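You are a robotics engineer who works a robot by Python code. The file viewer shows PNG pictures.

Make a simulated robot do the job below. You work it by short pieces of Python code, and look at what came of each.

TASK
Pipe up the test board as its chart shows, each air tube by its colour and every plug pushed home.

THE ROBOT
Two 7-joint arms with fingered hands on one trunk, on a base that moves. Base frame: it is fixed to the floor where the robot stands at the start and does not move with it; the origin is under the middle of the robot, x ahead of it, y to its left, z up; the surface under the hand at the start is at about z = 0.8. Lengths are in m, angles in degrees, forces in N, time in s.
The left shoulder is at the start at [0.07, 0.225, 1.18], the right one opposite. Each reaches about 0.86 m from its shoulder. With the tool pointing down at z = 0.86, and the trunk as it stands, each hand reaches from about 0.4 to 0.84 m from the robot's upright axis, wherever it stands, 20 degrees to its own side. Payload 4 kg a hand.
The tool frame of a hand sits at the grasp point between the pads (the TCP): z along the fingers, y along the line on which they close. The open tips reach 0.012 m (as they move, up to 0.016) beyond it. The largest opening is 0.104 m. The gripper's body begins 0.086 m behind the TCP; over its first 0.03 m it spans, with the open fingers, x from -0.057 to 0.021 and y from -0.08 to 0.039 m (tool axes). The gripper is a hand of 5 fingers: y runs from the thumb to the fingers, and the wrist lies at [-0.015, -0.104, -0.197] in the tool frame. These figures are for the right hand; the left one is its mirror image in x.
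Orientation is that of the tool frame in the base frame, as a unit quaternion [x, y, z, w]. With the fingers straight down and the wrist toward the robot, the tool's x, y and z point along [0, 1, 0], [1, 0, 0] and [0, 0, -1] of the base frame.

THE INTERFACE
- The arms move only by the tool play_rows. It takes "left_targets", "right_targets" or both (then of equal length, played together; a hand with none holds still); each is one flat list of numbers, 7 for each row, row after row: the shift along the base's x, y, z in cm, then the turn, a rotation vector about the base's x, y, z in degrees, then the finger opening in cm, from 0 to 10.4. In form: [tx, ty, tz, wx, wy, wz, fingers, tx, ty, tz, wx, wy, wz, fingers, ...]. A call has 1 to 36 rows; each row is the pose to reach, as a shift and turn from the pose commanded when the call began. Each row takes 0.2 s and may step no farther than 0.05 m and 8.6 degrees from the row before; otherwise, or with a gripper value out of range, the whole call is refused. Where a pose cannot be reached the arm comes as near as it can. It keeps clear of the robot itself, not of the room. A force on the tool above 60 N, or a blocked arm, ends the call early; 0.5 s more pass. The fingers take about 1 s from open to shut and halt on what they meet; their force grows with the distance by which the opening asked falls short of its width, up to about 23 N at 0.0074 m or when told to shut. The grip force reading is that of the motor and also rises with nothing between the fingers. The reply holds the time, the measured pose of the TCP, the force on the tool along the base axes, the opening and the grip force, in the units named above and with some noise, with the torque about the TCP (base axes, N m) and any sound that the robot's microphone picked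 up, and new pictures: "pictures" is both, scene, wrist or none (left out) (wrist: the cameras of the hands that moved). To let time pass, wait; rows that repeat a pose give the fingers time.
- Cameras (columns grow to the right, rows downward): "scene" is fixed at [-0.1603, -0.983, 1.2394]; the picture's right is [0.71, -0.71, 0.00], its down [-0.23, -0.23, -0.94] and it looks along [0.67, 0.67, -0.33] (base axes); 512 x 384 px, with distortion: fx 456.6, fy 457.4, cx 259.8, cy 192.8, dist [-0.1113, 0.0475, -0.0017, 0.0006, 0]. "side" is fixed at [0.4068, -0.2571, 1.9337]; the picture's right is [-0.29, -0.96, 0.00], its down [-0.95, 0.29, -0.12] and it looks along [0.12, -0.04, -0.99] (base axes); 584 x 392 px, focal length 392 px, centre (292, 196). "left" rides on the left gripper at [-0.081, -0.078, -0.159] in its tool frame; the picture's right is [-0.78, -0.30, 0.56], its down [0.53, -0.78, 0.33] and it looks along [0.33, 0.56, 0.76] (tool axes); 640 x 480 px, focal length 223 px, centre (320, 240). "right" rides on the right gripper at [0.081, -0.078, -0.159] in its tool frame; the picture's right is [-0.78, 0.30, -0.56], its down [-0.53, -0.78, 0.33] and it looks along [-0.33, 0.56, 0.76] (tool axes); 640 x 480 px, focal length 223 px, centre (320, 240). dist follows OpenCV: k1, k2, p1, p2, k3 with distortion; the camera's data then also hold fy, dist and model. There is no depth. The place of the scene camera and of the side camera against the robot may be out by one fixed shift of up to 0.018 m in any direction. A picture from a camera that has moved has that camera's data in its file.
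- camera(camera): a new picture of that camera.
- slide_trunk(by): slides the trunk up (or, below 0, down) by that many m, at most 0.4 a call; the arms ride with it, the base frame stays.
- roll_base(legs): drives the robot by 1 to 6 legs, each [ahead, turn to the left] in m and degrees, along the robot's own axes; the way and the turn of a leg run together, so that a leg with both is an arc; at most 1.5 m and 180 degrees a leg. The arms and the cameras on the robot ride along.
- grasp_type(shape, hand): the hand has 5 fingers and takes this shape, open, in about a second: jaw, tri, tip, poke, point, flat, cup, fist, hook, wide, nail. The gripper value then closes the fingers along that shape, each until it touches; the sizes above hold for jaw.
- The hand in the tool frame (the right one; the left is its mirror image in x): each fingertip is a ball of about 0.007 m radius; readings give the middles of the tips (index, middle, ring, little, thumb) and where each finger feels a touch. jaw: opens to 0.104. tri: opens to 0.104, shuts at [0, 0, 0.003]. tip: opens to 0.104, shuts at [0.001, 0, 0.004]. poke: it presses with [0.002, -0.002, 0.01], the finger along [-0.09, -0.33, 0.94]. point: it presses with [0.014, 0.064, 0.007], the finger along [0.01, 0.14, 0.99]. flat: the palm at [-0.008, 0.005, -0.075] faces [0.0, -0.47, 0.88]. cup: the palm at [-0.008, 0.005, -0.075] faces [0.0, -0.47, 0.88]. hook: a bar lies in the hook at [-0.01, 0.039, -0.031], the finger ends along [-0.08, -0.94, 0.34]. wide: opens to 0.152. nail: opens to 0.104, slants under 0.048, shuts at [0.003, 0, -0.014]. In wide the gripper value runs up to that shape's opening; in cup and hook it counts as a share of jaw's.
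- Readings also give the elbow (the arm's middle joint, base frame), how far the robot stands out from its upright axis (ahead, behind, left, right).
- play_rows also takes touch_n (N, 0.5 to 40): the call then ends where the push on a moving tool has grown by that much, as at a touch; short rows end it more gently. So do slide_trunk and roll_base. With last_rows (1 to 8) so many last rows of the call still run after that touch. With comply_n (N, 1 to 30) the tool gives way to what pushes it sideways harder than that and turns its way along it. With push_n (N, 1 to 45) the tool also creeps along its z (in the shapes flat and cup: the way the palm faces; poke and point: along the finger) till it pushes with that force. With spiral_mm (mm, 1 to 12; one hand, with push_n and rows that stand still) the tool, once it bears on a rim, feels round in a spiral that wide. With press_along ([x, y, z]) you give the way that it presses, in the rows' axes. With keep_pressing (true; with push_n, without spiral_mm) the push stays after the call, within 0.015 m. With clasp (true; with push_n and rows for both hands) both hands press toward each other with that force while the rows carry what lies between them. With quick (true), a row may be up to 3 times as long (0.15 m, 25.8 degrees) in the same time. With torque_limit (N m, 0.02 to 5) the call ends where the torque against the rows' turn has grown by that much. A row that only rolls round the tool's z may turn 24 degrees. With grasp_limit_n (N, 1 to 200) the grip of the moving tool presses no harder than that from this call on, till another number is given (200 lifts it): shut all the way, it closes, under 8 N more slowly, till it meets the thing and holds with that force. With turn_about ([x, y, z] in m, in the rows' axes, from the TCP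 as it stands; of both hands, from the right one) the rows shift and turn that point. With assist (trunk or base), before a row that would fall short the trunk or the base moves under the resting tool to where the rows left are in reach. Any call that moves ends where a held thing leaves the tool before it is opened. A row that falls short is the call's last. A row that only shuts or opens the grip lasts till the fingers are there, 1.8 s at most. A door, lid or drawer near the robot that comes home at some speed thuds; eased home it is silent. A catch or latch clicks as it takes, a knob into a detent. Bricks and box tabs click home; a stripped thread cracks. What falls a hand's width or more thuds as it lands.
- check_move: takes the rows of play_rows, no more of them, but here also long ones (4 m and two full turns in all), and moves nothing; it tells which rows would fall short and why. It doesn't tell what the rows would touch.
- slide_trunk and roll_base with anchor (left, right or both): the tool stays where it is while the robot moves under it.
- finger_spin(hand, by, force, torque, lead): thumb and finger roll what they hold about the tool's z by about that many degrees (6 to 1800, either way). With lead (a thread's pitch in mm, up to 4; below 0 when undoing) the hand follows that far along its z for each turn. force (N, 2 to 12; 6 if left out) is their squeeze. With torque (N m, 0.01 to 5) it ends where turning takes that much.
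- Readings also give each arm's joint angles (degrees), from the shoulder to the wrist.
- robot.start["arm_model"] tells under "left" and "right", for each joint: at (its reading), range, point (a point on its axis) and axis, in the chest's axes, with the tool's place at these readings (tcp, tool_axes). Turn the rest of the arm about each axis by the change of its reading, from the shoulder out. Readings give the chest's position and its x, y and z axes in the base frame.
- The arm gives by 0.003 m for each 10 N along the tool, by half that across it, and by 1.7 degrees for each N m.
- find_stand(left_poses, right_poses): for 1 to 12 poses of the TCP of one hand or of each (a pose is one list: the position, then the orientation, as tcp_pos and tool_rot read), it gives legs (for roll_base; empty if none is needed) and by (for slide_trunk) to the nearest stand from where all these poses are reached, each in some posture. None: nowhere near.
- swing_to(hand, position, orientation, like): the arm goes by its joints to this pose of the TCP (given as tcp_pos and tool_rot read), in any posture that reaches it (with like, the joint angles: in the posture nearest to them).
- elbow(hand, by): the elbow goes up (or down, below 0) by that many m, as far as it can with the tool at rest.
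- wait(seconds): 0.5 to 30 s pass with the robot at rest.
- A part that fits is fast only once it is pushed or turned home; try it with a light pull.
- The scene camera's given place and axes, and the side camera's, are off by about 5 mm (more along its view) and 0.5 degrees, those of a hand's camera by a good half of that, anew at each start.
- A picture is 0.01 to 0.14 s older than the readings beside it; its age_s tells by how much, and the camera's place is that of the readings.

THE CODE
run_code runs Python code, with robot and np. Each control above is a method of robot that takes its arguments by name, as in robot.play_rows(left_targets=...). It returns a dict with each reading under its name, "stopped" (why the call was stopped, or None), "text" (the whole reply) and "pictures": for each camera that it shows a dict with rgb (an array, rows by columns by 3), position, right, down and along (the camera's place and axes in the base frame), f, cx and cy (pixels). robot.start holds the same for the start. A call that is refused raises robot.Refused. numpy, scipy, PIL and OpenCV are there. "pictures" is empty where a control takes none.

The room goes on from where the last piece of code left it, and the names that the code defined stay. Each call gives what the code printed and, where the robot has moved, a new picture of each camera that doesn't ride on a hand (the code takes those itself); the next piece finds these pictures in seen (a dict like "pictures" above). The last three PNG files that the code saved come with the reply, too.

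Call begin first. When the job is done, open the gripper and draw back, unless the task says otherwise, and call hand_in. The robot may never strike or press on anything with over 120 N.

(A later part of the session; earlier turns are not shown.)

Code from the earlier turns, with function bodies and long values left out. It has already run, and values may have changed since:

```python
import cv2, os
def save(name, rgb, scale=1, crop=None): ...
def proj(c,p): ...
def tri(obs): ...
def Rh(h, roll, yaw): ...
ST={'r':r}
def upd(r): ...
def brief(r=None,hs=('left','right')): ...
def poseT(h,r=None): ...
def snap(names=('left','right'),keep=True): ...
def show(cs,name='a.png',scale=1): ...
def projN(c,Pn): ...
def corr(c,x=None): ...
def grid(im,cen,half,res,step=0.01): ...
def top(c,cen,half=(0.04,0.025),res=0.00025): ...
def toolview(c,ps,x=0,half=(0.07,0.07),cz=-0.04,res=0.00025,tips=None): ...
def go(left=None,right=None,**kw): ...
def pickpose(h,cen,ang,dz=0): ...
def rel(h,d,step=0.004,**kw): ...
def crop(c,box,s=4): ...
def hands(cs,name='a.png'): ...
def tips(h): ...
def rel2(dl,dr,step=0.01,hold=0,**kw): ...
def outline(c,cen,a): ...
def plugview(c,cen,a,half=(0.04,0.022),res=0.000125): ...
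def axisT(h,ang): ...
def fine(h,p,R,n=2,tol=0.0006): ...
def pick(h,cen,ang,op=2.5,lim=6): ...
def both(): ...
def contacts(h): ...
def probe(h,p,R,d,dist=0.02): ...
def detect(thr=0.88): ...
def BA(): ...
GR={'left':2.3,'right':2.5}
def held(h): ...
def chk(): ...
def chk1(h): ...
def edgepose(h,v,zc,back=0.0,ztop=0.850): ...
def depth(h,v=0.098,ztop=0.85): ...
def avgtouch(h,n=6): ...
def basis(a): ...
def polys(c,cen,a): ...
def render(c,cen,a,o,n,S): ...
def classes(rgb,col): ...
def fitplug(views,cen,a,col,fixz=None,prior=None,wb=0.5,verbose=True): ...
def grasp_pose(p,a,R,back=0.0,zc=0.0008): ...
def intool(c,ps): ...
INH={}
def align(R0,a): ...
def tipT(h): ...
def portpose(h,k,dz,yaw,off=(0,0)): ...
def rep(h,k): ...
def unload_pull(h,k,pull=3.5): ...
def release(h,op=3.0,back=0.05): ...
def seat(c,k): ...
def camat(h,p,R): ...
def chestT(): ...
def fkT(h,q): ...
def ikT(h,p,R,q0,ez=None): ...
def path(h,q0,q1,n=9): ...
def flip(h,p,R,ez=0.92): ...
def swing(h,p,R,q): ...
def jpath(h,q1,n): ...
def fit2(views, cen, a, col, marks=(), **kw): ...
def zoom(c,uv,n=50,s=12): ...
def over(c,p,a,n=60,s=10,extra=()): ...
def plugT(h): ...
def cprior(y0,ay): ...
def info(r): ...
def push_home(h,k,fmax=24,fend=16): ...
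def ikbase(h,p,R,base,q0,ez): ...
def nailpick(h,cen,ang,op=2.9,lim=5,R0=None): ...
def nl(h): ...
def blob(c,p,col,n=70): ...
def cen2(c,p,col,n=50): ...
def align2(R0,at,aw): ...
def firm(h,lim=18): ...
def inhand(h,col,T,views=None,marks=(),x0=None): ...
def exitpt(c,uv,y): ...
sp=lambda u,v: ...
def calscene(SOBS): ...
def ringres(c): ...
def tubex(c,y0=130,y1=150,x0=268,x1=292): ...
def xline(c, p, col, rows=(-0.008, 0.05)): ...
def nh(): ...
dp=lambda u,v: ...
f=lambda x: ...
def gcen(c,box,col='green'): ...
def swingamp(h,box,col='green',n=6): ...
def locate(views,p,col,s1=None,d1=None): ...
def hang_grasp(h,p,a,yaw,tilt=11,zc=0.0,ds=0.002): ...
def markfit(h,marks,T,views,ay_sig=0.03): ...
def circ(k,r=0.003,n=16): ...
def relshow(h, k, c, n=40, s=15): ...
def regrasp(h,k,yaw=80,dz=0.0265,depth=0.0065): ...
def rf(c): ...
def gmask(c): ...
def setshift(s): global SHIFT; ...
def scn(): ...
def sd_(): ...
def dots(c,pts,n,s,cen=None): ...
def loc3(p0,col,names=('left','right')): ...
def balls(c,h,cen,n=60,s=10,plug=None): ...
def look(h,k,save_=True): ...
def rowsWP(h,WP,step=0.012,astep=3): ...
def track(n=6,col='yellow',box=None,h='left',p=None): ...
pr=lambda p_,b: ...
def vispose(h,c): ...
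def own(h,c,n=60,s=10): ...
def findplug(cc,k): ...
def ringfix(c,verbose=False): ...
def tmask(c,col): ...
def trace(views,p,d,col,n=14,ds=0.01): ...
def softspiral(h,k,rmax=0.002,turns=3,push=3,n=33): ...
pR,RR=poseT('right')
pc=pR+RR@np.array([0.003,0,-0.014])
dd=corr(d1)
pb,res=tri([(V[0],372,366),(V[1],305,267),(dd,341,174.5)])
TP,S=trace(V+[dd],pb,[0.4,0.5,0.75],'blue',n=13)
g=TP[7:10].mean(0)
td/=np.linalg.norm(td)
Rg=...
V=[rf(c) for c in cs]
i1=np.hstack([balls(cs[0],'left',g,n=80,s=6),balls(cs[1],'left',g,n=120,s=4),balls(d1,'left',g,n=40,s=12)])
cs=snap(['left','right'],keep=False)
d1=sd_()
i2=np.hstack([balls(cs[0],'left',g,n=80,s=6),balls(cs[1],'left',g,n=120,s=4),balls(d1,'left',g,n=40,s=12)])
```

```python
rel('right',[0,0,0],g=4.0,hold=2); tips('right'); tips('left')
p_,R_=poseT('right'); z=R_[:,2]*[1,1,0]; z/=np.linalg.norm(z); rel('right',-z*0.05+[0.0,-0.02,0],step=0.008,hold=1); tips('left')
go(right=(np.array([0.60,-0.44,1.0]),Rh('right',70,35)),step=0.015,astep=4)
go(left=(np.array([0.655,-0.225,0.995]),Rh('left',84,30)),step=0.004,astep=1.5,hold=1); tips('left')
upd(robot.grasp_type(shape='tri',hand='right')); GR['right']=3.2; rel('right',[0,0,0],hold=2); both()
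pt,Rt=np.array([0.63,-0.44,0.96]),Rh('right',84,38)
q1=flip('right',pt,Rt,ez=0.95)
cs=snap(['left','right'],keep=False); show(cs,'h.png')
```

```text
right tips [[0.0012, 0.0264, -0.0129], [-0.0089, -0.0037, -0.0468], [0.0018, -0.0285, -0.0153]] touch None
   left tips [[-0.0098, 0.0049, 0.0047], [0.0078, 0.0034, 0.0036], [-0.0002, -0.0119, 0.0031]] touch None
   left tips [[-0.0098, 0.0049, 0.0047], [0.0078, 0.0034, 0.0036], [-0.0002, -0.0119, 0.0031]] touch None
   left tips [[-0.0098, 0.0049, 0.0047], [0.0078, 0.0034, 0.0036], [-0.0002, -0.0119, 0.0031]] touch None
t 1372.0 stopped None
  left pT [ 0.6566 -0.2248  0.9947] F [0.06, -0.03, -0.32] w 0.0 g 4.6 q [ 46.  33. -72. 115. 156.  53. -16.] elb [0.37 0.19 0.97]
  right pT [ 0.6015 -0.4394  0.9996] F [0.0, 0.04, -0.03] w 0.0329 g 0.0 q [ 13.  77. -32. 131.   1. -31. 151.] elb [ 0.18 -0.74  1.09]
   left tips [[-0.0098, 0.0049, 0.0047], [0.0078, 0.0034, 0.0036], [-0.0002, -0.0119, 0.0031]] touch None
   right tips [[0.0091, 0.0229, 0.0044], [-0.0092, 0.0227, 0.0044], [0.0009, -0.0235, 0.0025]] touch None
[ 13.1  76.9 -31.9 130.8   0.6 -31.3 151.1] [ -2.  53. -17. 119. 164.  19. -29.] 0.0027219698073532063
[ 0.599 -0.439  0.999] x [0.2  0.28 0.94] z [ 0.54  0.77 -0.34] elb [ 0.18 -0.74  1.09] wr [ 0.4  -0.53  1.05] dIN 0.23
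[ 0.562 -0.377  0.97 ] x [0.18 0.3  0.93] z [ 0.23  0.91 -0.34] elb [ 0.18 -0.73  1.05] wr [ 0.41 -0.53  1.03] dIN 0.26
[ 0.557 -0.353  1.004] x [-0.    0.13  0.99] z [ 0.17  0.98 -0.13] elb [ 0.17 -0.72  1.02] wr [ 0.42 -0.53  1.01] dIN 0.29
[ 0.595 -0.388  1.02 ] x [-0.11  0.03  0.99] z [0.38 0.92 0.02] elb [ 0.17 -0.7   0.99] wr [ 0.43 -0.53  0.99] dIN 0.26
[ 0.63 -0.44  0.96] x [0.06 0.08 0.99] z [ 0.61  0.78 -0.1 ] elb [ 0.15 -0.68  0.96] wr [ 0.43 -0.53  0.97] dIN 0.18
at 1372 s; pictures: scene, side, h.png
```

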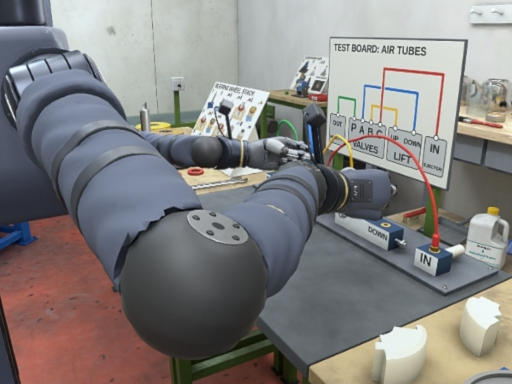

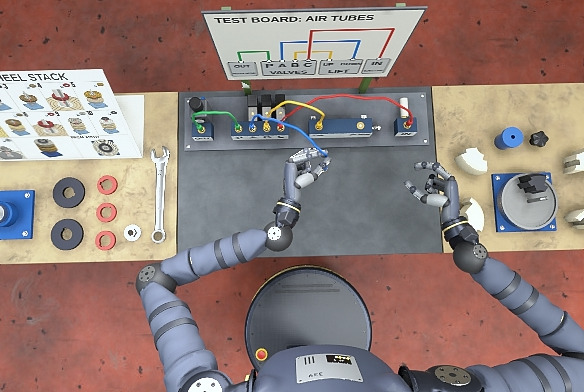

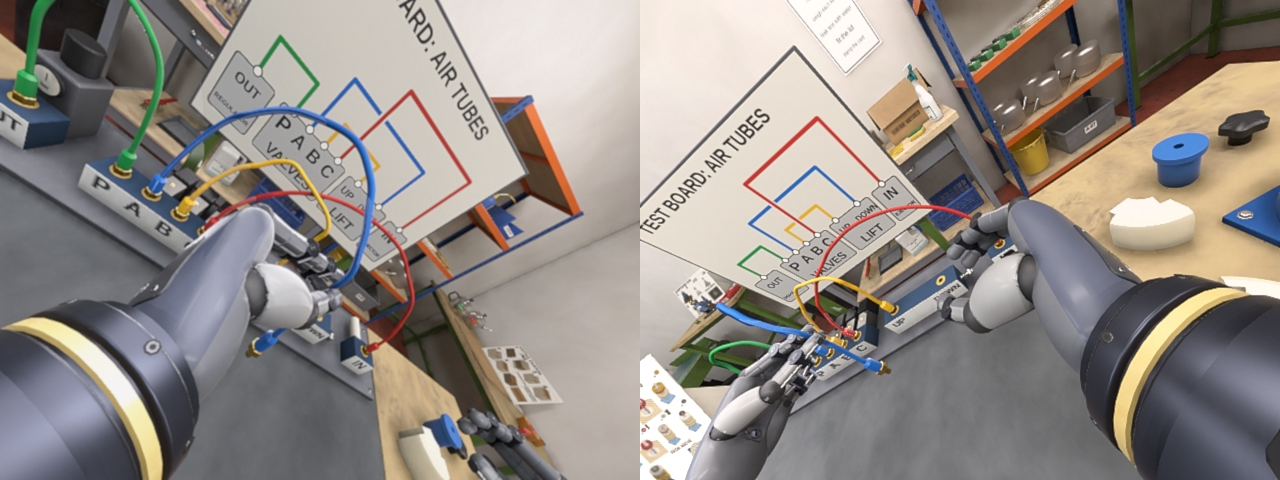

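```python
swing('right',pt,Rt,q1); tips('left')
go(right=(np.array([0.64,-0.325,0.90]),Rh('right',83,14)),step=0.015,astep=3,hold=1); upd(robot.wait(seconds=1)); both()
cs=snap(['left','right'],keep=False); d1=sd_(); s1=scn(); VA=rf(cs[1]); VL=rf(cs[0])
def blob(c,p,col,n=40):
    cc=corr(c); uv=np.round(proj(cc,p)).astype(int); roi=np.array(c['rgb'])[uv[1]-n//2:uv[1]+n//2,uv[0]-n//2:uv[0]+n//2]; m=cv2.GaussianBlur(classes(roi,col)[0],(0,0),0.005*cc['f']/((p-cc['position'])@cc['along']))
    j,i=np.unravel_index(m.argmax(),m.shape); return uv[0]-n//2+i,uv[1]-n//2+j
pe=np.array([0.652,-0.23,0.90]); b=[blob(VL,pe,'blue'),blob(VA,pe,'blue')]; print(b)
p0,res=tri([(VL,*b[0]),(VA,*b[1])]); print(p0,res)
pg,ag,im=fitplug([VL,VA,s1],p0,[0,0,-1],'blue',wb=0.8); pg=pg+ag*0.0007; print(pg,ag)
save('o.png',np.hstack([over(VL,pg,ag,n=50,s=10),over(VA,pg,ag,n=50,s=10),over(s1,pg,ag,n=25,s=20),over(d1,pg,ag,n=25,s=20)]))
```

```text
t 1375.7 stopped None
  right pT [ 0.631  -0.4409  0.9597] F [0.7, 0.0, 0.3] w 0.0331 g 0.1 q [  6.  62. -31. 119. 144.  24.  -1.] elb [ 0.18 -0.71  1.01]
   right tips [[0.0091, 0.0229, 0.0044], [-0.0092, 0.0227, 0.0044], [-0.0006, -0.0236, 0.0031]] touch None
   left tips [[-0.0098, 0.0049, 0.0047], [0.0078, 0.0034, 0.0036], [-0.0002, -0.0119, 0.0031]] touch None
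t 1379.0 stopped None
  left pT [ 0.6566 -0.2248  0.9946] F [-0.08, -0.13, -0.36] w 0.0 g 4.0 q [ 46.  33. -72. 115. 156.  53. -16.] elb [0.37 0.19 0.97]
  right pT [ 0.6386 -0.3225  0.8999] F [-0.18, 0.05, -0.14] w 0.0331 g 0.0 q [ 19.  48. -43. 102. 138.  -2.  -5.] elb [ 0.23 -0.66  0.95]
   left tips [[-0.0098, 0.0049, 0.0047], [0.0078, 0.0034, 0.0036], [-0.0002, -0.0119, 0.0031]] touch None
   right tips [[0.0091, 0.0229, 0.0044], [-0.0092, 0.0227, 0.0044], [-0.0006, -0.0236, 0.0031]] touch None
[(np.int64(266), np.int64(341)), (np.int64(260), np.int64(300))]
[ 0.6436 -0.2349  0.9039] [array([-0.4,  0.5]), array([-0.1, -0.5])]
[ 0.644  -0.235   0.9024] [-0.0134 -0.0367 -0.9992]
at 1379 s; pictures: scene, side, o.png
```

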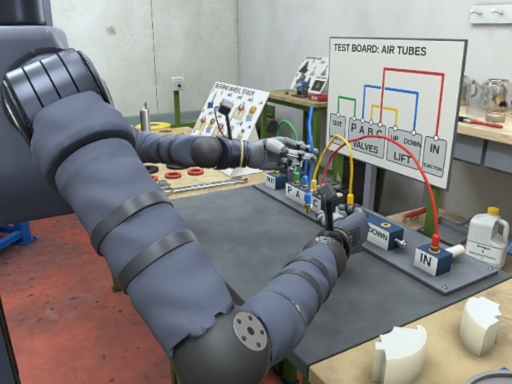

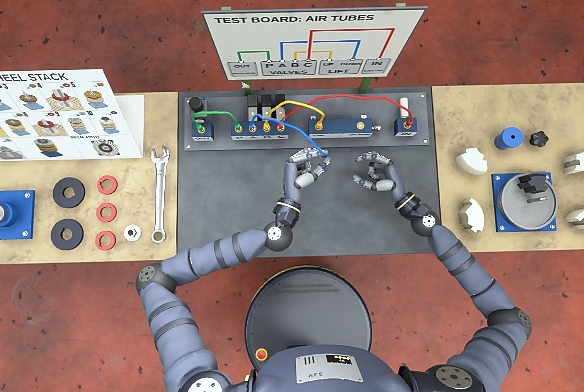

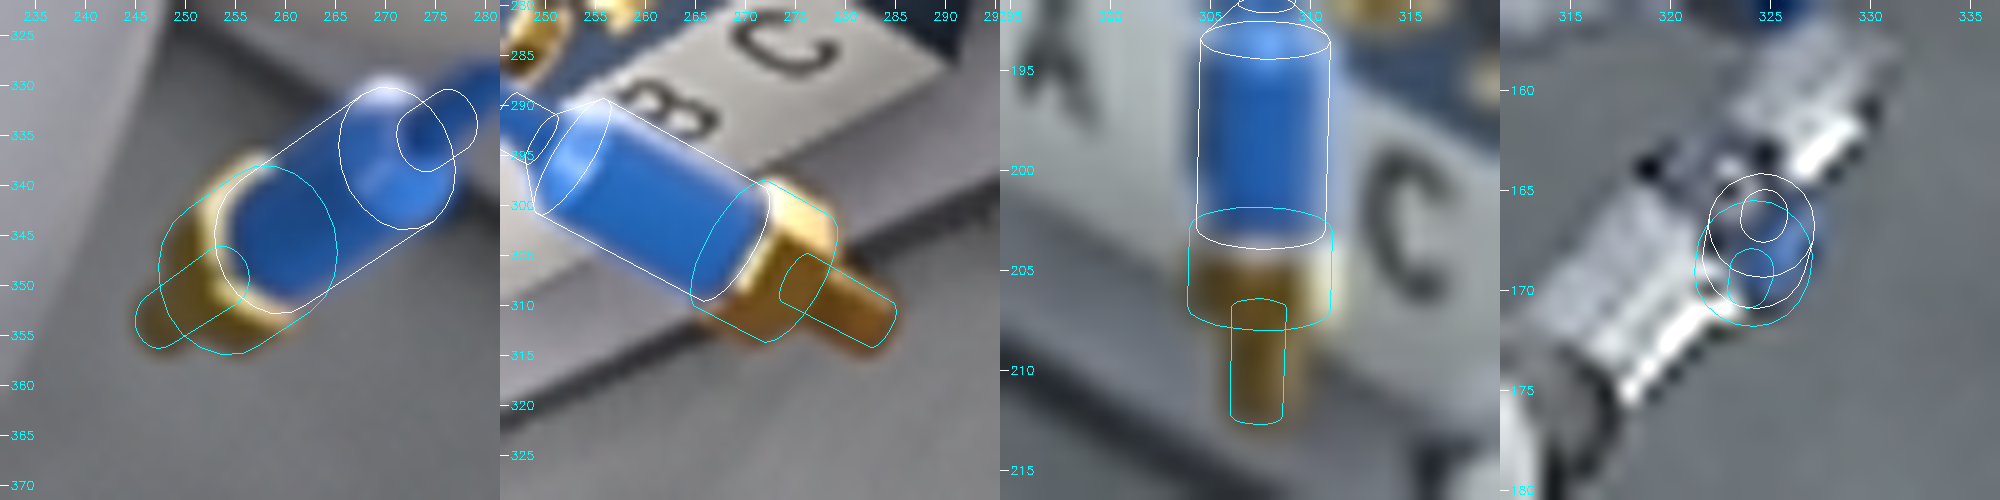

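```python
pg=pg+ag*0.0004
go(right=(np.array([0.605,-0.29,0.91]),Rh('right',82,45)),step=0.012,astep=3)
hang_grasp('right',pg,ag,50,tilt=6,zc=0.0024,ds=0.0018); both()
cs=snap(['left','right'],keep=False); d1=sd_(); pv,Rv,V=vispose('right',cs[1]); print('vis in hand',Rv.T@(pg-pv))
INH['right']=(np.array([-0.0008,-0.0023,0.0035]),np.array([-0.997,0.0,0.07]))
save('o.png',np.hstack([balls(cs[0],'right',pg,n=75,s=8,plug=(pg,ag)),own('right',cs[1]),balls(d1,'right',pg,n=30,s=20,plug=(pg,ag))]))
```

```text
1 (array([ 0.0021, -0.0008,  0.0018]), array([-0.9947, -0.0038,  0.1031]))
t 1386.0 stopped None
  left pT [ 0.6565 -0.2247  0.9947] F [0.02, -0.13, -0.16] w 0.0 g 4.0 q [ 46.  33. -72. 115. 156.  53. -16.] elb [0.37 0.19 0.97]
  right pT [ 0.6429 -0.237   0.9002] F [-0.24, -0.18, 0.02] w 0.0331 g 0.1 q [ 17.  22. -54. 109. 131.  57. -22.] elb [ 0.25 -0.54  0.87]
   left tips [[-0.0098, 0.0049, 0.0047], [0.0078, 0.0034, 0.0036], [-0.0002, -0.0119, 0.0031]] touch None
   right tips [[0.0091, 0.0229, 0.0044], [-0.0092, 0.0227, 0.0044], [-0.0006, -0.0236, 0.0031]] touch None
vis in hand [ 0.0015 -0.0018  0.0009]
at 1386 s; pictures: scene, side, o.png
```

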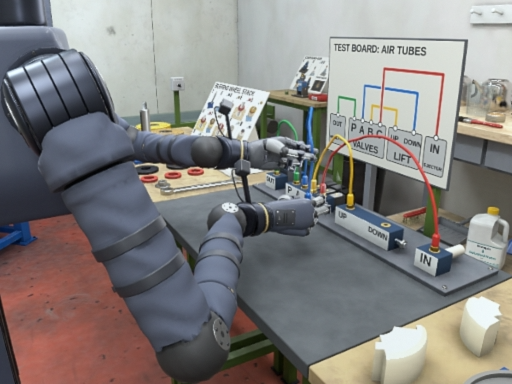

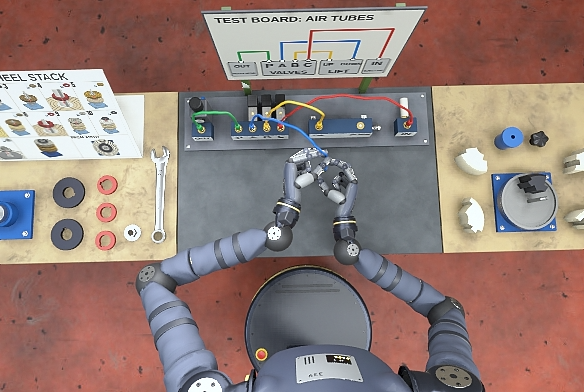

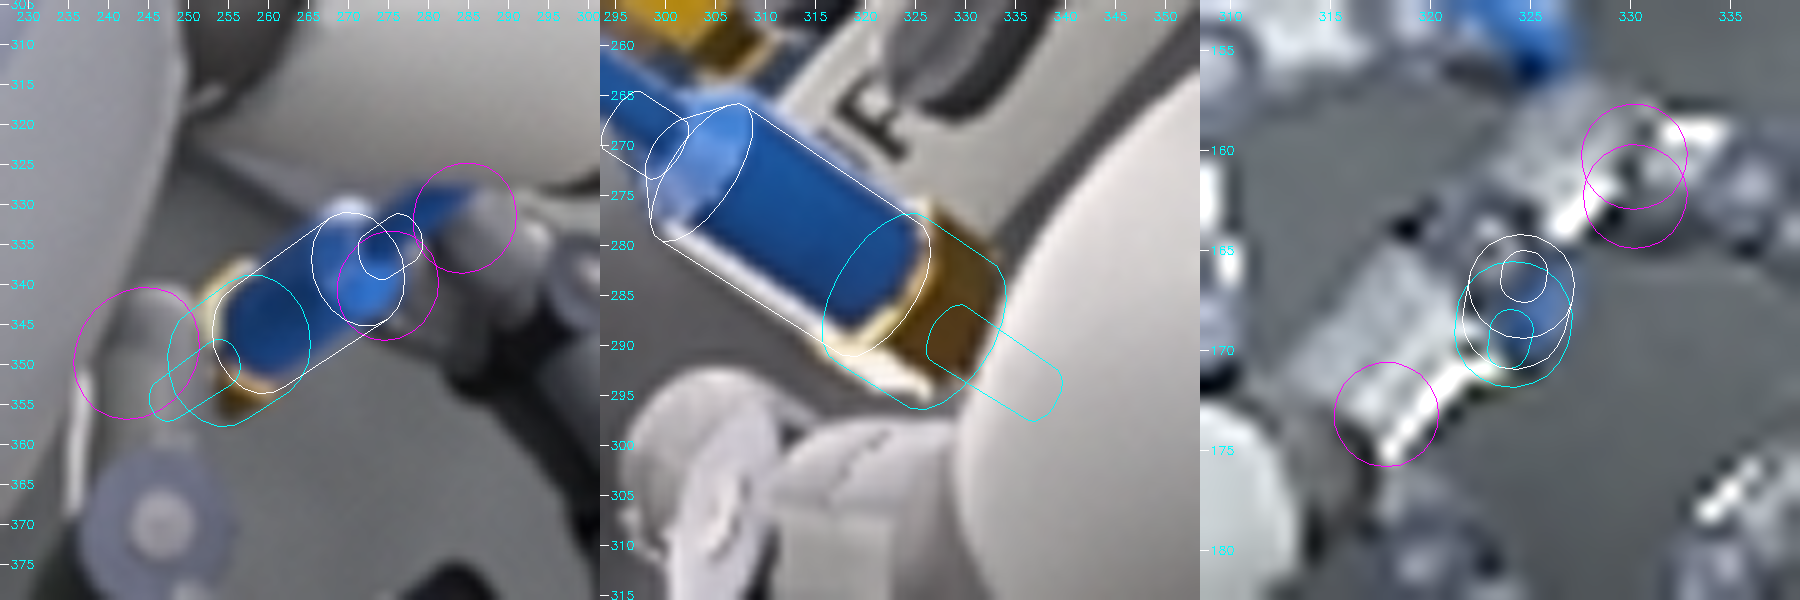

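```python
p_,R_=poseT('right'); rel('right',R_[:,2]*0.0011,hold=2)
cs=snap(['left','right'],keep=False); i1=np.hstack([balls(cs[0],'right',pg,n=75,s=8,plug=(pg,ag)),own('right',cs[1])])
rel('right',[0,0,0],hold=2,g=0.0,grasp_limit_n=5); tips('right'); T=avgtouch('right',6); print(T)
cs=snap(['left','right'],keep=False); i2=np.hstack([balls(cs[0],'right',pg,n=75,s=8,plug=(pg,ag)),own('right',cs[1])])
save('o.png',np.vstack([i1,i2]))
```

```text
right tips [[0.0087, 0.0119, 0.0039], [-0.0084, 0.0095, 0.0037], [-0.0004, -0.0164, 0.0041]] touch [[0.0088, 0.006, 0.004], [-0.0078, 0.0053, 0.0039], None, None, [0.0003, -0.0099, 0.0033]]
[[ 0.0086  0.0046  0.004 ]
 [-0.0081  0.004   0.0042]
 [-0.0001 -0.01    0.0032]]
at 1392 s; pictures: scene, side, o.png
```

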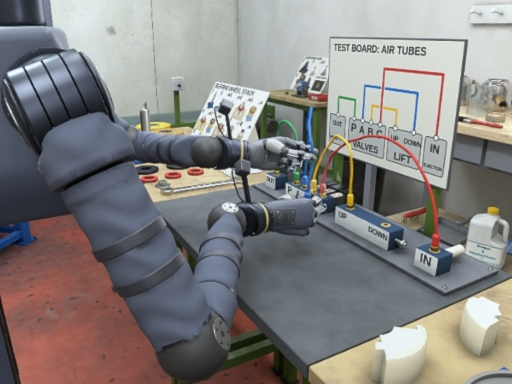

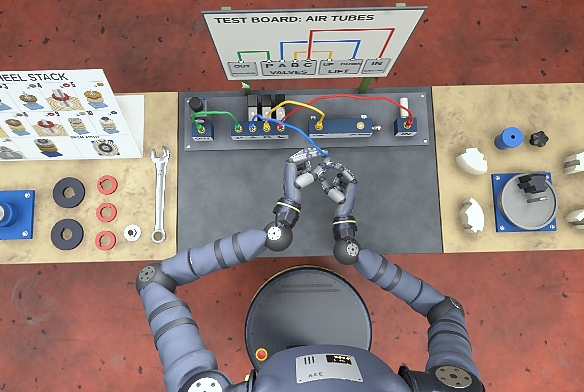

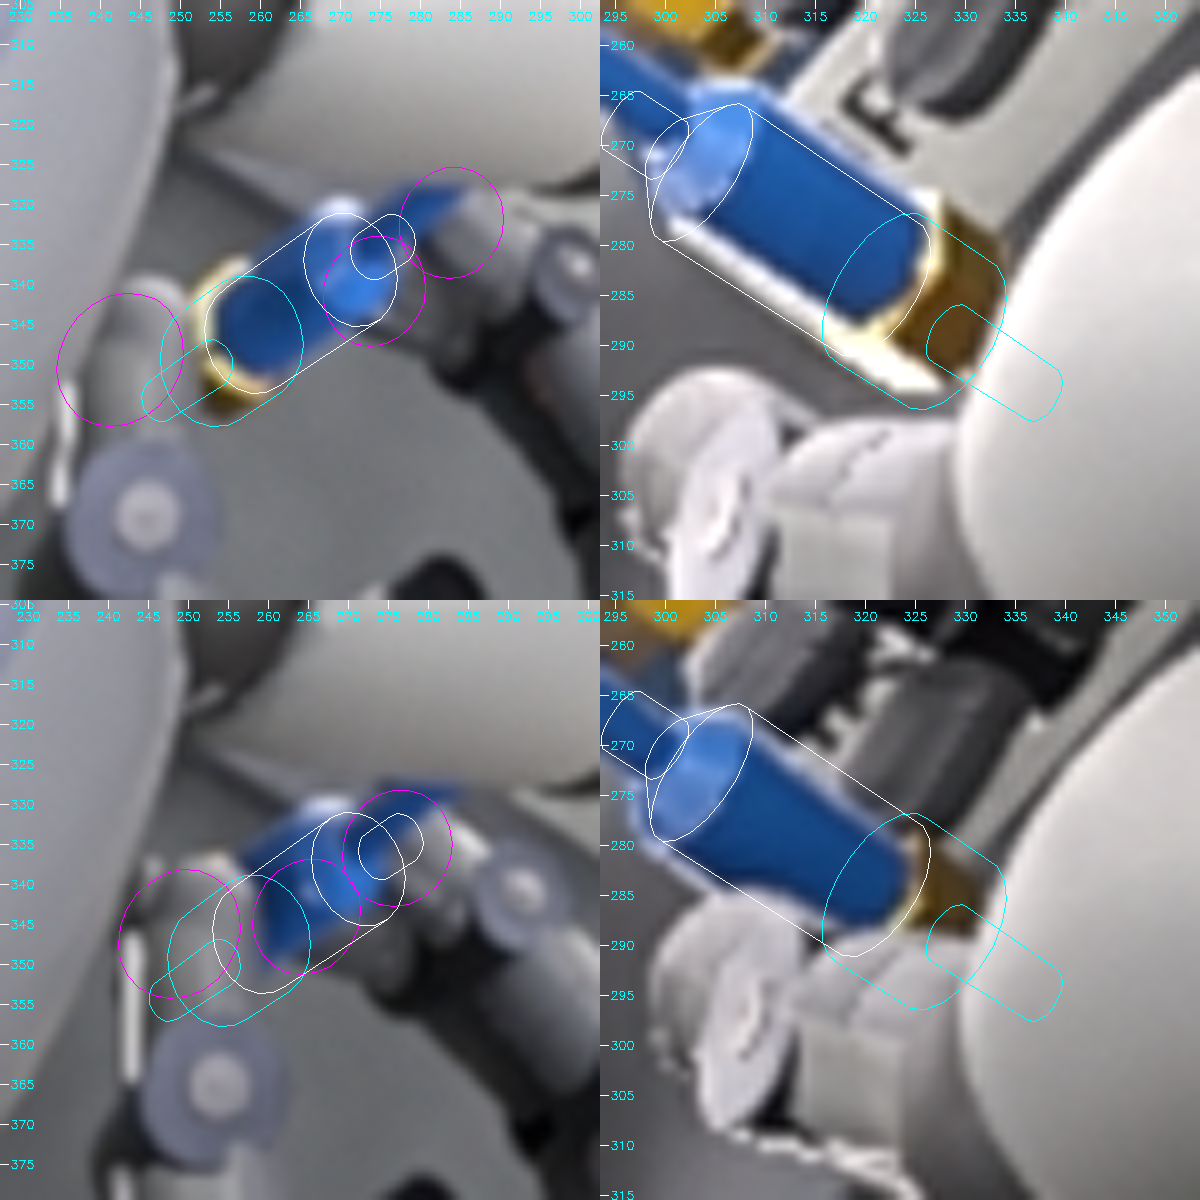

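```python
rel('right',[0,0,0],hold=3,grasp_limit_n=10); rel('right',[0,0,0],hold=3,grasp_limit_n=15); print(avgtouch('right',4)); chk1('right')
INH['right']=(np.array([0.0,-0.0031,0.0034]),np.array([-0.997,0.0,0.07]))
rel('left',[0,0,0],g=3.5,hold=2); rel('left',[-0.045,0.04,0],step=0.008); chk1('right')
go(left=(np.array([0.60,-0.12,0.98]),Rh('left',82,35)),step=0.012,astep=3)
upd(robot.elbow(hand='right',by=0.05)); chk1('right')
pr_,Rr=portpose('right','DOWN',0.025,76)
go(right=(pr_+[-0.05,0,0.003],Rr),step=0.007,astep=2); chk1('right')
go(left=(np.array([0.675,-0.155,0.897]),Rh('left',80,40)),step=0.012,astep=3)
pr_,Rr=portpose('right','DOWN',0.014,76,off=(-0.002,0.002))
go(right=(pr_+[0,0,0.008],Rr),step=0.005); go(right=(pr_,Rr),step=0.004,hold=2); both(); chk1('right'); rep('right','DOWN')
look('right','DOWN'); show(ST['V'],'h.png')
```

```text
[[ 0.0083  0.0051  0.0043]
 [-0.0089  0.0041  0.0038]
 [-0.0001 -0.0099  0.0028]]
t 1412.0 stopped None
  left pT [ 0.6747 -0.1565  0.8951] F [-0.24, 0.26, 0.37] w 0.0354 g 0.0 q [ 37.  36. -71. 107. 144.  52.  -8.] elb [0.33 0.21 0.95]
  right pT [ 0.7671 -0.3482  0.9008] F [-0.11, -0.05, -0.71] w 0.0079 g 14.9 q [ 38.  21. -62.  85. 136.  74.  -2.] elb [ 0.35 -0.53  0.92]
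   left tips [[-0.0085, 0.0248, 0.0043], [0.0076, 0.0255, 0.0044], [0.0001, -0.0257, 0.0028]] touch None
   right tips [[0.0085, 0.0091, 0.0039], [-0.009, 0.0092, 0.0044], [0.0002, -0.0156, 0.0028]] touch [[0.0093, 0.0054, 0.0043], [-0.0079, 0.0043, 0.0031], None, None, [0.0015, -0.0112, 0.0023]]
right DOWN tip-port mm [-2.1  1.  14.1] axis [-0.004 -0.004 -0.999] F [-0.1 -0.1 -0.7] w 0.0079 g 14.9 | None []
{} {}
 vis tip-port [-1.9  0.9 13.5]  read [-2.1  1.  14.1]
 J [array([-0.09, -0.56]), array([-0.44, -0.4 ]), array([ 0.58, -0.25])] port px [410.9 338.9] tip px [418.6 336.1]
at 1412 s; pictures: scene, side, o.png, h.png
```

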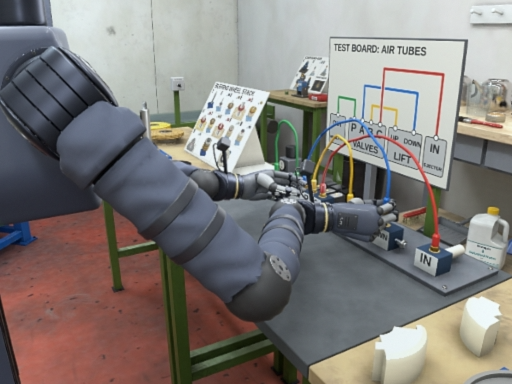

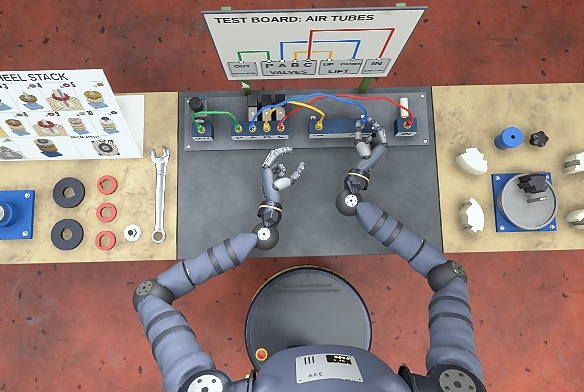

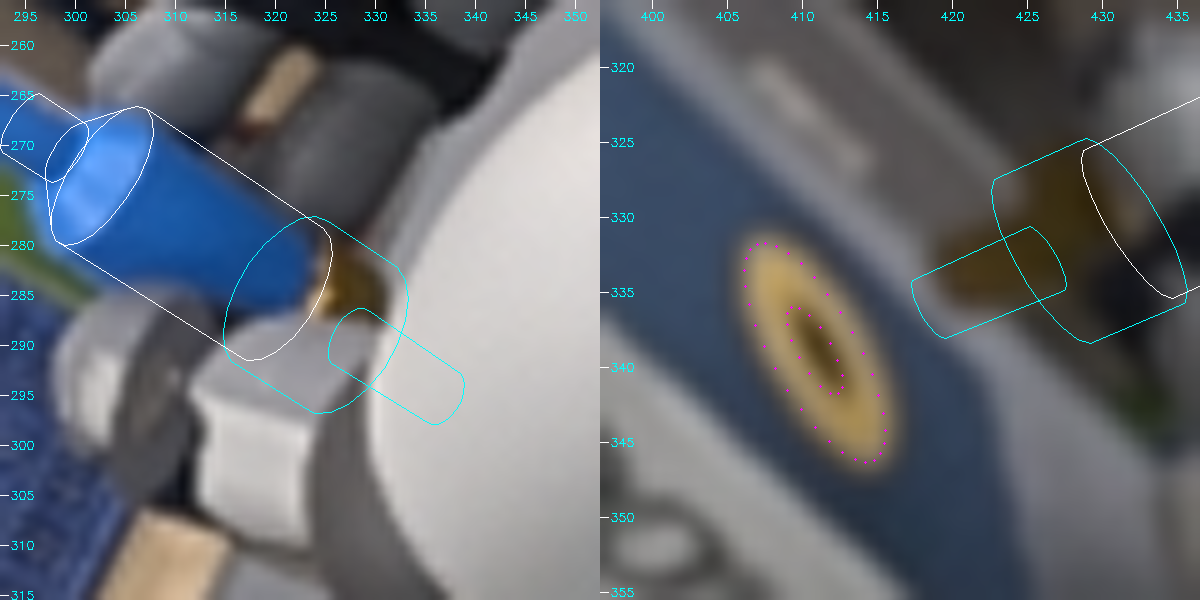

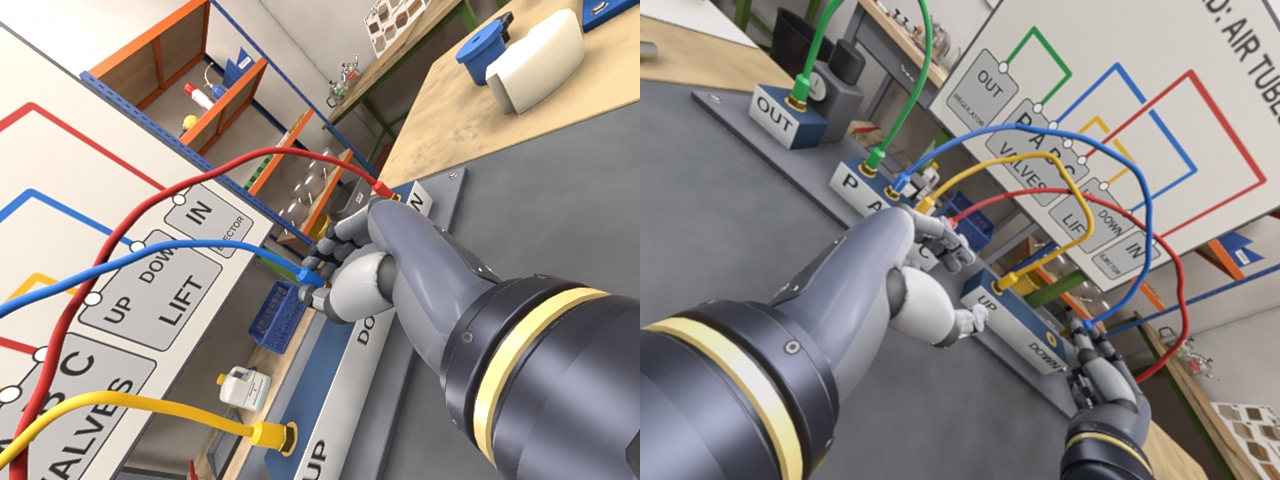

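```python
r=rel('right',[-0.003,0.0007,-0.010],step=0.003,hold=2); rep('right','DOWN'); tips('right')
look('right','DOWN');
```

```text
right DOWN tip-port mm [-4.2  2.3  4.3] axis [-0.004 -0.004 -0.999] F [ 0.  -0.1 -0.4] w 0.008 g 15.4 | None []
   right tips [[0.0085, 0.0091, 0.0039], [-0.009, 0.0092, 0.0044], [0.0015, -0.0148, 0.0034]] touch [[0.0099, 0.0044, 0.0042], [-0.009, 0.0042, 0.0041], None, None, [0.0011, -0.0107, 0.0025]]
{} {}
 vis tip-port [-5.3  2.6  3.3]  read [-4.2  2.3  4.3]
 J [array([-0.09, -0.56]), array([-0.44, -0.4 ]), array([ 0.58, -0.25])] port px [410.7 338.8] tip px [412.  339.9]
at 1413 s; pictures: scene, side, o.png
```

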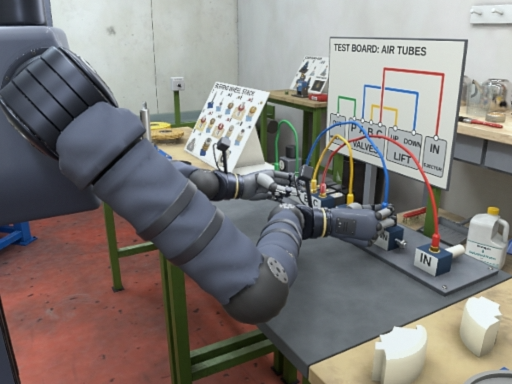

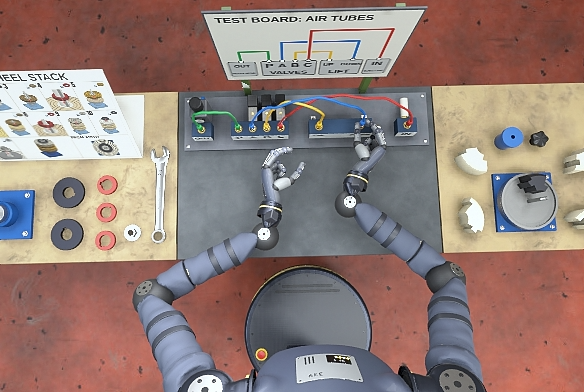

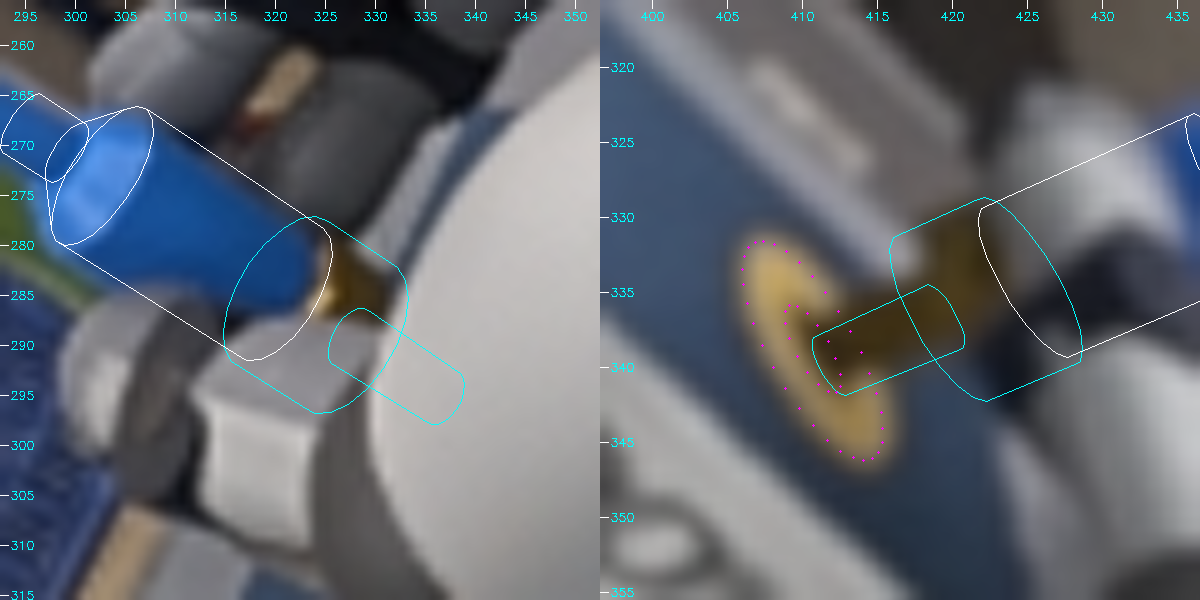

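```python
look('right','DOWN')
brief()
```

```text
{} {}
 vis tip-port [-5.3  2.6  3.3]  read [-4.2  2.3  4.3]
 J [array([-0.09, -0.56]), array([-0.44, -0.4 ]), array([ 0.58, -0.25])] port px [410.7 338.8] tip px [412.  339.9]
t 1413.3 stopped None
  left pT [ 0.6747 -0.1566  0.8951] F [0.04, 0.17, -0.05] w 0.0354 g 0.0 q [ 37.  36. -71. 107. 144.  52.  -8.] elb [0.33 0.21 0.95]
  right pT [ 0.765  -0.3469  0.891 ] F [0.0, -0.1, -0.38] w 0.008 g 15.4 q [ 37.  21. -63.  84. 134.  74.  -0.] elb [ 0.35 -0.53  0.92]
at 1413 s; pictures: o.png
```

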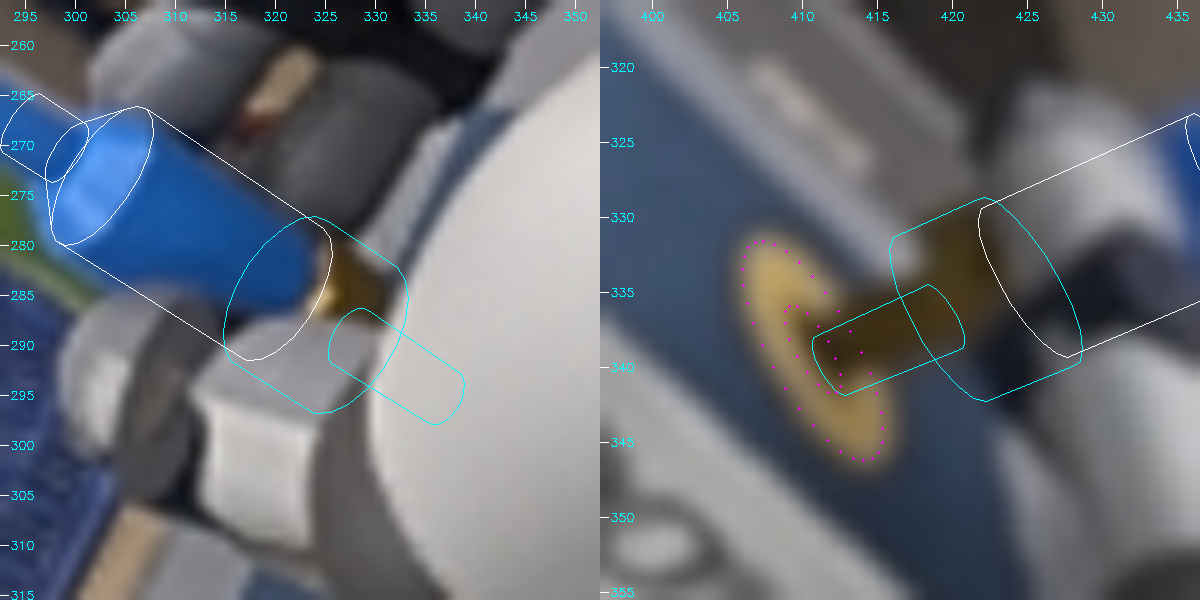

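```python
rel('right',[0,0,-0.010],step=0.0012,touch_n=2.5); rep('right','DOWN')
rel('right',[0,0,0],hold=6,push_n=3.5,press_along=[0,0,-1]); rep('right','DOWN'); tips('right')
look('right','DOWN');
```

```text
right DOWN tip-port mm [-4.1  2.  -2.1] axis [-0.001 -0.004 -0.999] F [ 0.9 -1.   1.8] w 0.008 g 15.0 | stopped in row 8 (right hand): the force on the tool changed by as much as was asked; the commanded pose now lies on the row's line, as far along as the tool got []
right DOWN tip-port mm [-4.1  2.  -2.4] axis [-0.001 -0.004 -0.999] F [-0.2 -0.2  2.4] w 0.008 g 14.9 | None []
   right tips [[0.0092, 0.0092, 0.0033], [-0.009, 0.0092, 0.0044], [0.0015, -0.0148, 0.0034]] touch [[0.0087, 0.0055, 0.0036], [-0.0074, 0.0043, 0.0041], None, None, [0.0017, -0.01, 0.0033]]
{} {}
 vis tip-port [-4.7  2.  -2.5]  read [-4.1  2.  -2.4]
 J [array([-0.09, -0.56]), array([-0.44, -0.4 ]), array([ 0.58, -0.25])] port px [410.6 338.8] tip px [408.7 341.3]
at 1417 s; pictures: scene, side, o.png
```

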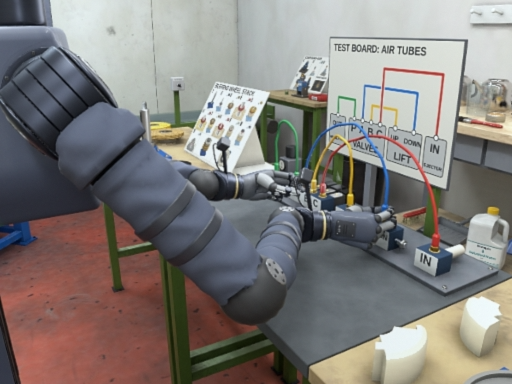

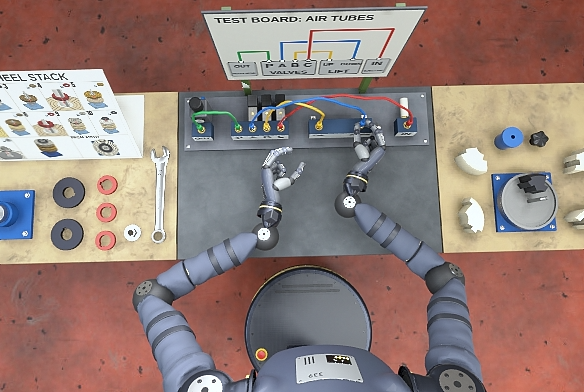

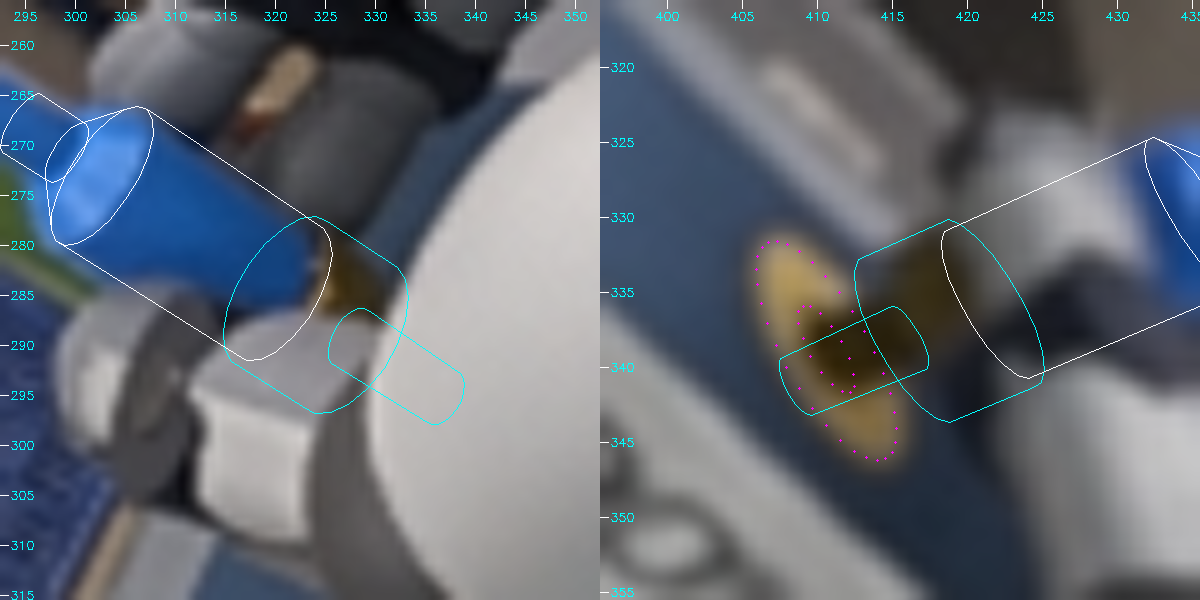

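```python
for i in range(5):
    r=rel('right',[0,0,-0.0015],hold=2); rep('right','DOWN')
    if r['right_mean force'][2]>6.5: break
tips('right')
look('right','DOWN');
```

```text
right DOWN tip-port mm [-5.4  1.7 -3.3] axis [ 0.001 -0.005 -0.999] F [ 0.3 -0.7  5.1] w 0.0084 g 14.9 | None []
right DOWN tip-port mm [-5.2  2.8 -2.7] axis [ 0.002 -0.004 -0.999] F [-0.2 -1.6  6.8] w 0.0083 g 14.7 | None []
   right tips [[0.0087, 0.01, 0.0046], [-0.009, 0.0092, 0.0044], [0.0015, -0.0148, 0.0034]] touch [[0.0092, 0.0054, 0.0035], [-0.0088, 0.0035, 0.0035], None, None, [0.0014, -0.0096, 0.0033]]
{} {'A': array([0.5, 0.2])}
 vis tip-port [-4.6  1.9 -2.3]  read [-5.2  2.8 -2.7]
 J [array([-0.09, -0.56]), array([-0.44, -0.4 ]), array([ 0.58, -0.25])] port px [411.  338.6] tip px [409.2 341. ]
at 1418 s; pictures: scene, side, o.png
```

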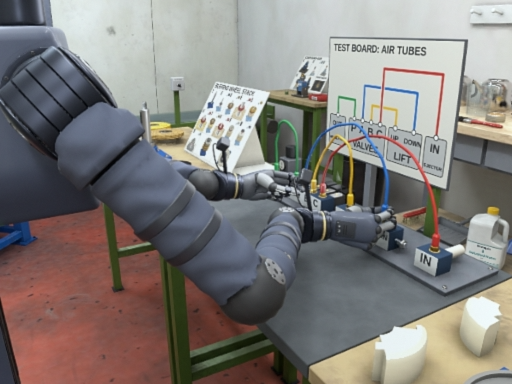

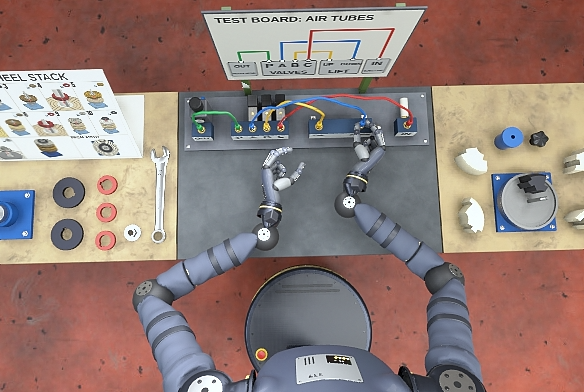

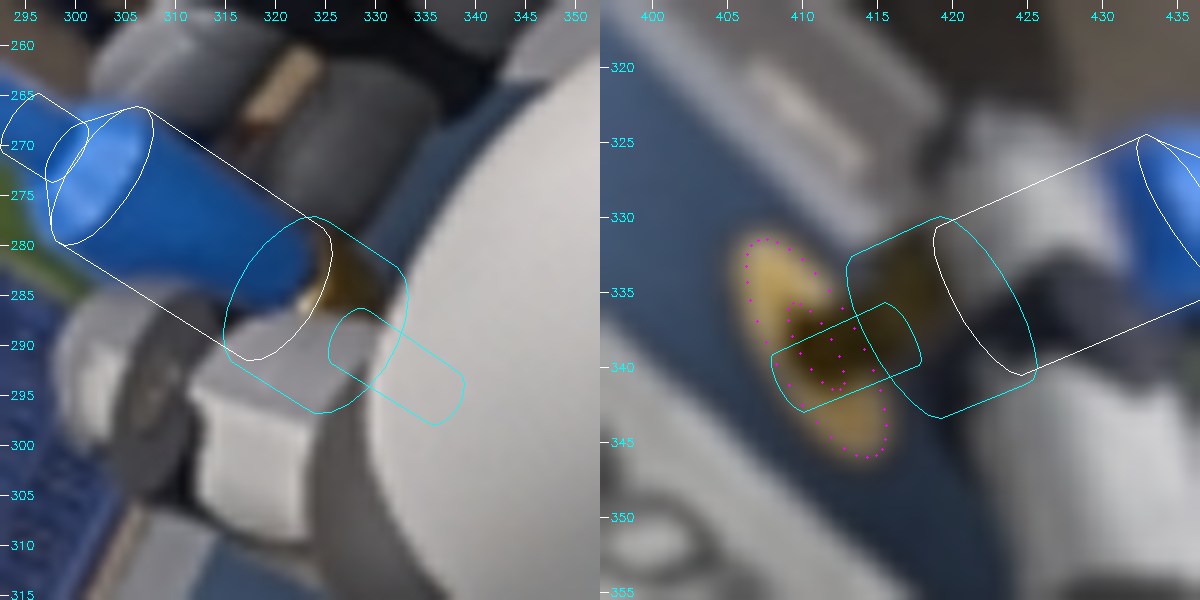

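```python
rel('right',[0,0,0.003],step=0.0015,hold=2); rep('right','DOWN')
softspiral('right','DOWN')
look('right','DOWN');
```

```text
right DOWN tip-port mm [-5.9  1.7 -1.7] axis [-0.002 -0.002 -0.999] F [ 0.4 -1.   3.1] w 0.0083 g 15.5 | None []
right DOWN tip-port mm [-5.1  1.1 -1.8] axis [-0.003 -0.003 -0.999] F [0.  0.4 3.1] w 0.0087 g 14.7 | None []
   right tips [[0.0078, 0.0087, 0.0039], [-0.009, 0.0092, 0.0044], [0.0015, -0.0148, 0.0034]] touch [[0.0095, 0.0046, 0.004], [-0.01, 0.004, 0.0045], None, None, [-0.0005, -0.0098, 0.0025]]
{} {}
 vis tip-port [-5.3  1.6 -2.4]  read [-5.1  1.1 -1.8]
 J [array([-0.09, -0.56]), array([-0.44, -0.4 ]), array([ 0.58, -0.25])] port px [411.2 338.8] tip px [409.5 341.8]
at 1427 s; pictures: scene, side, o.png
```

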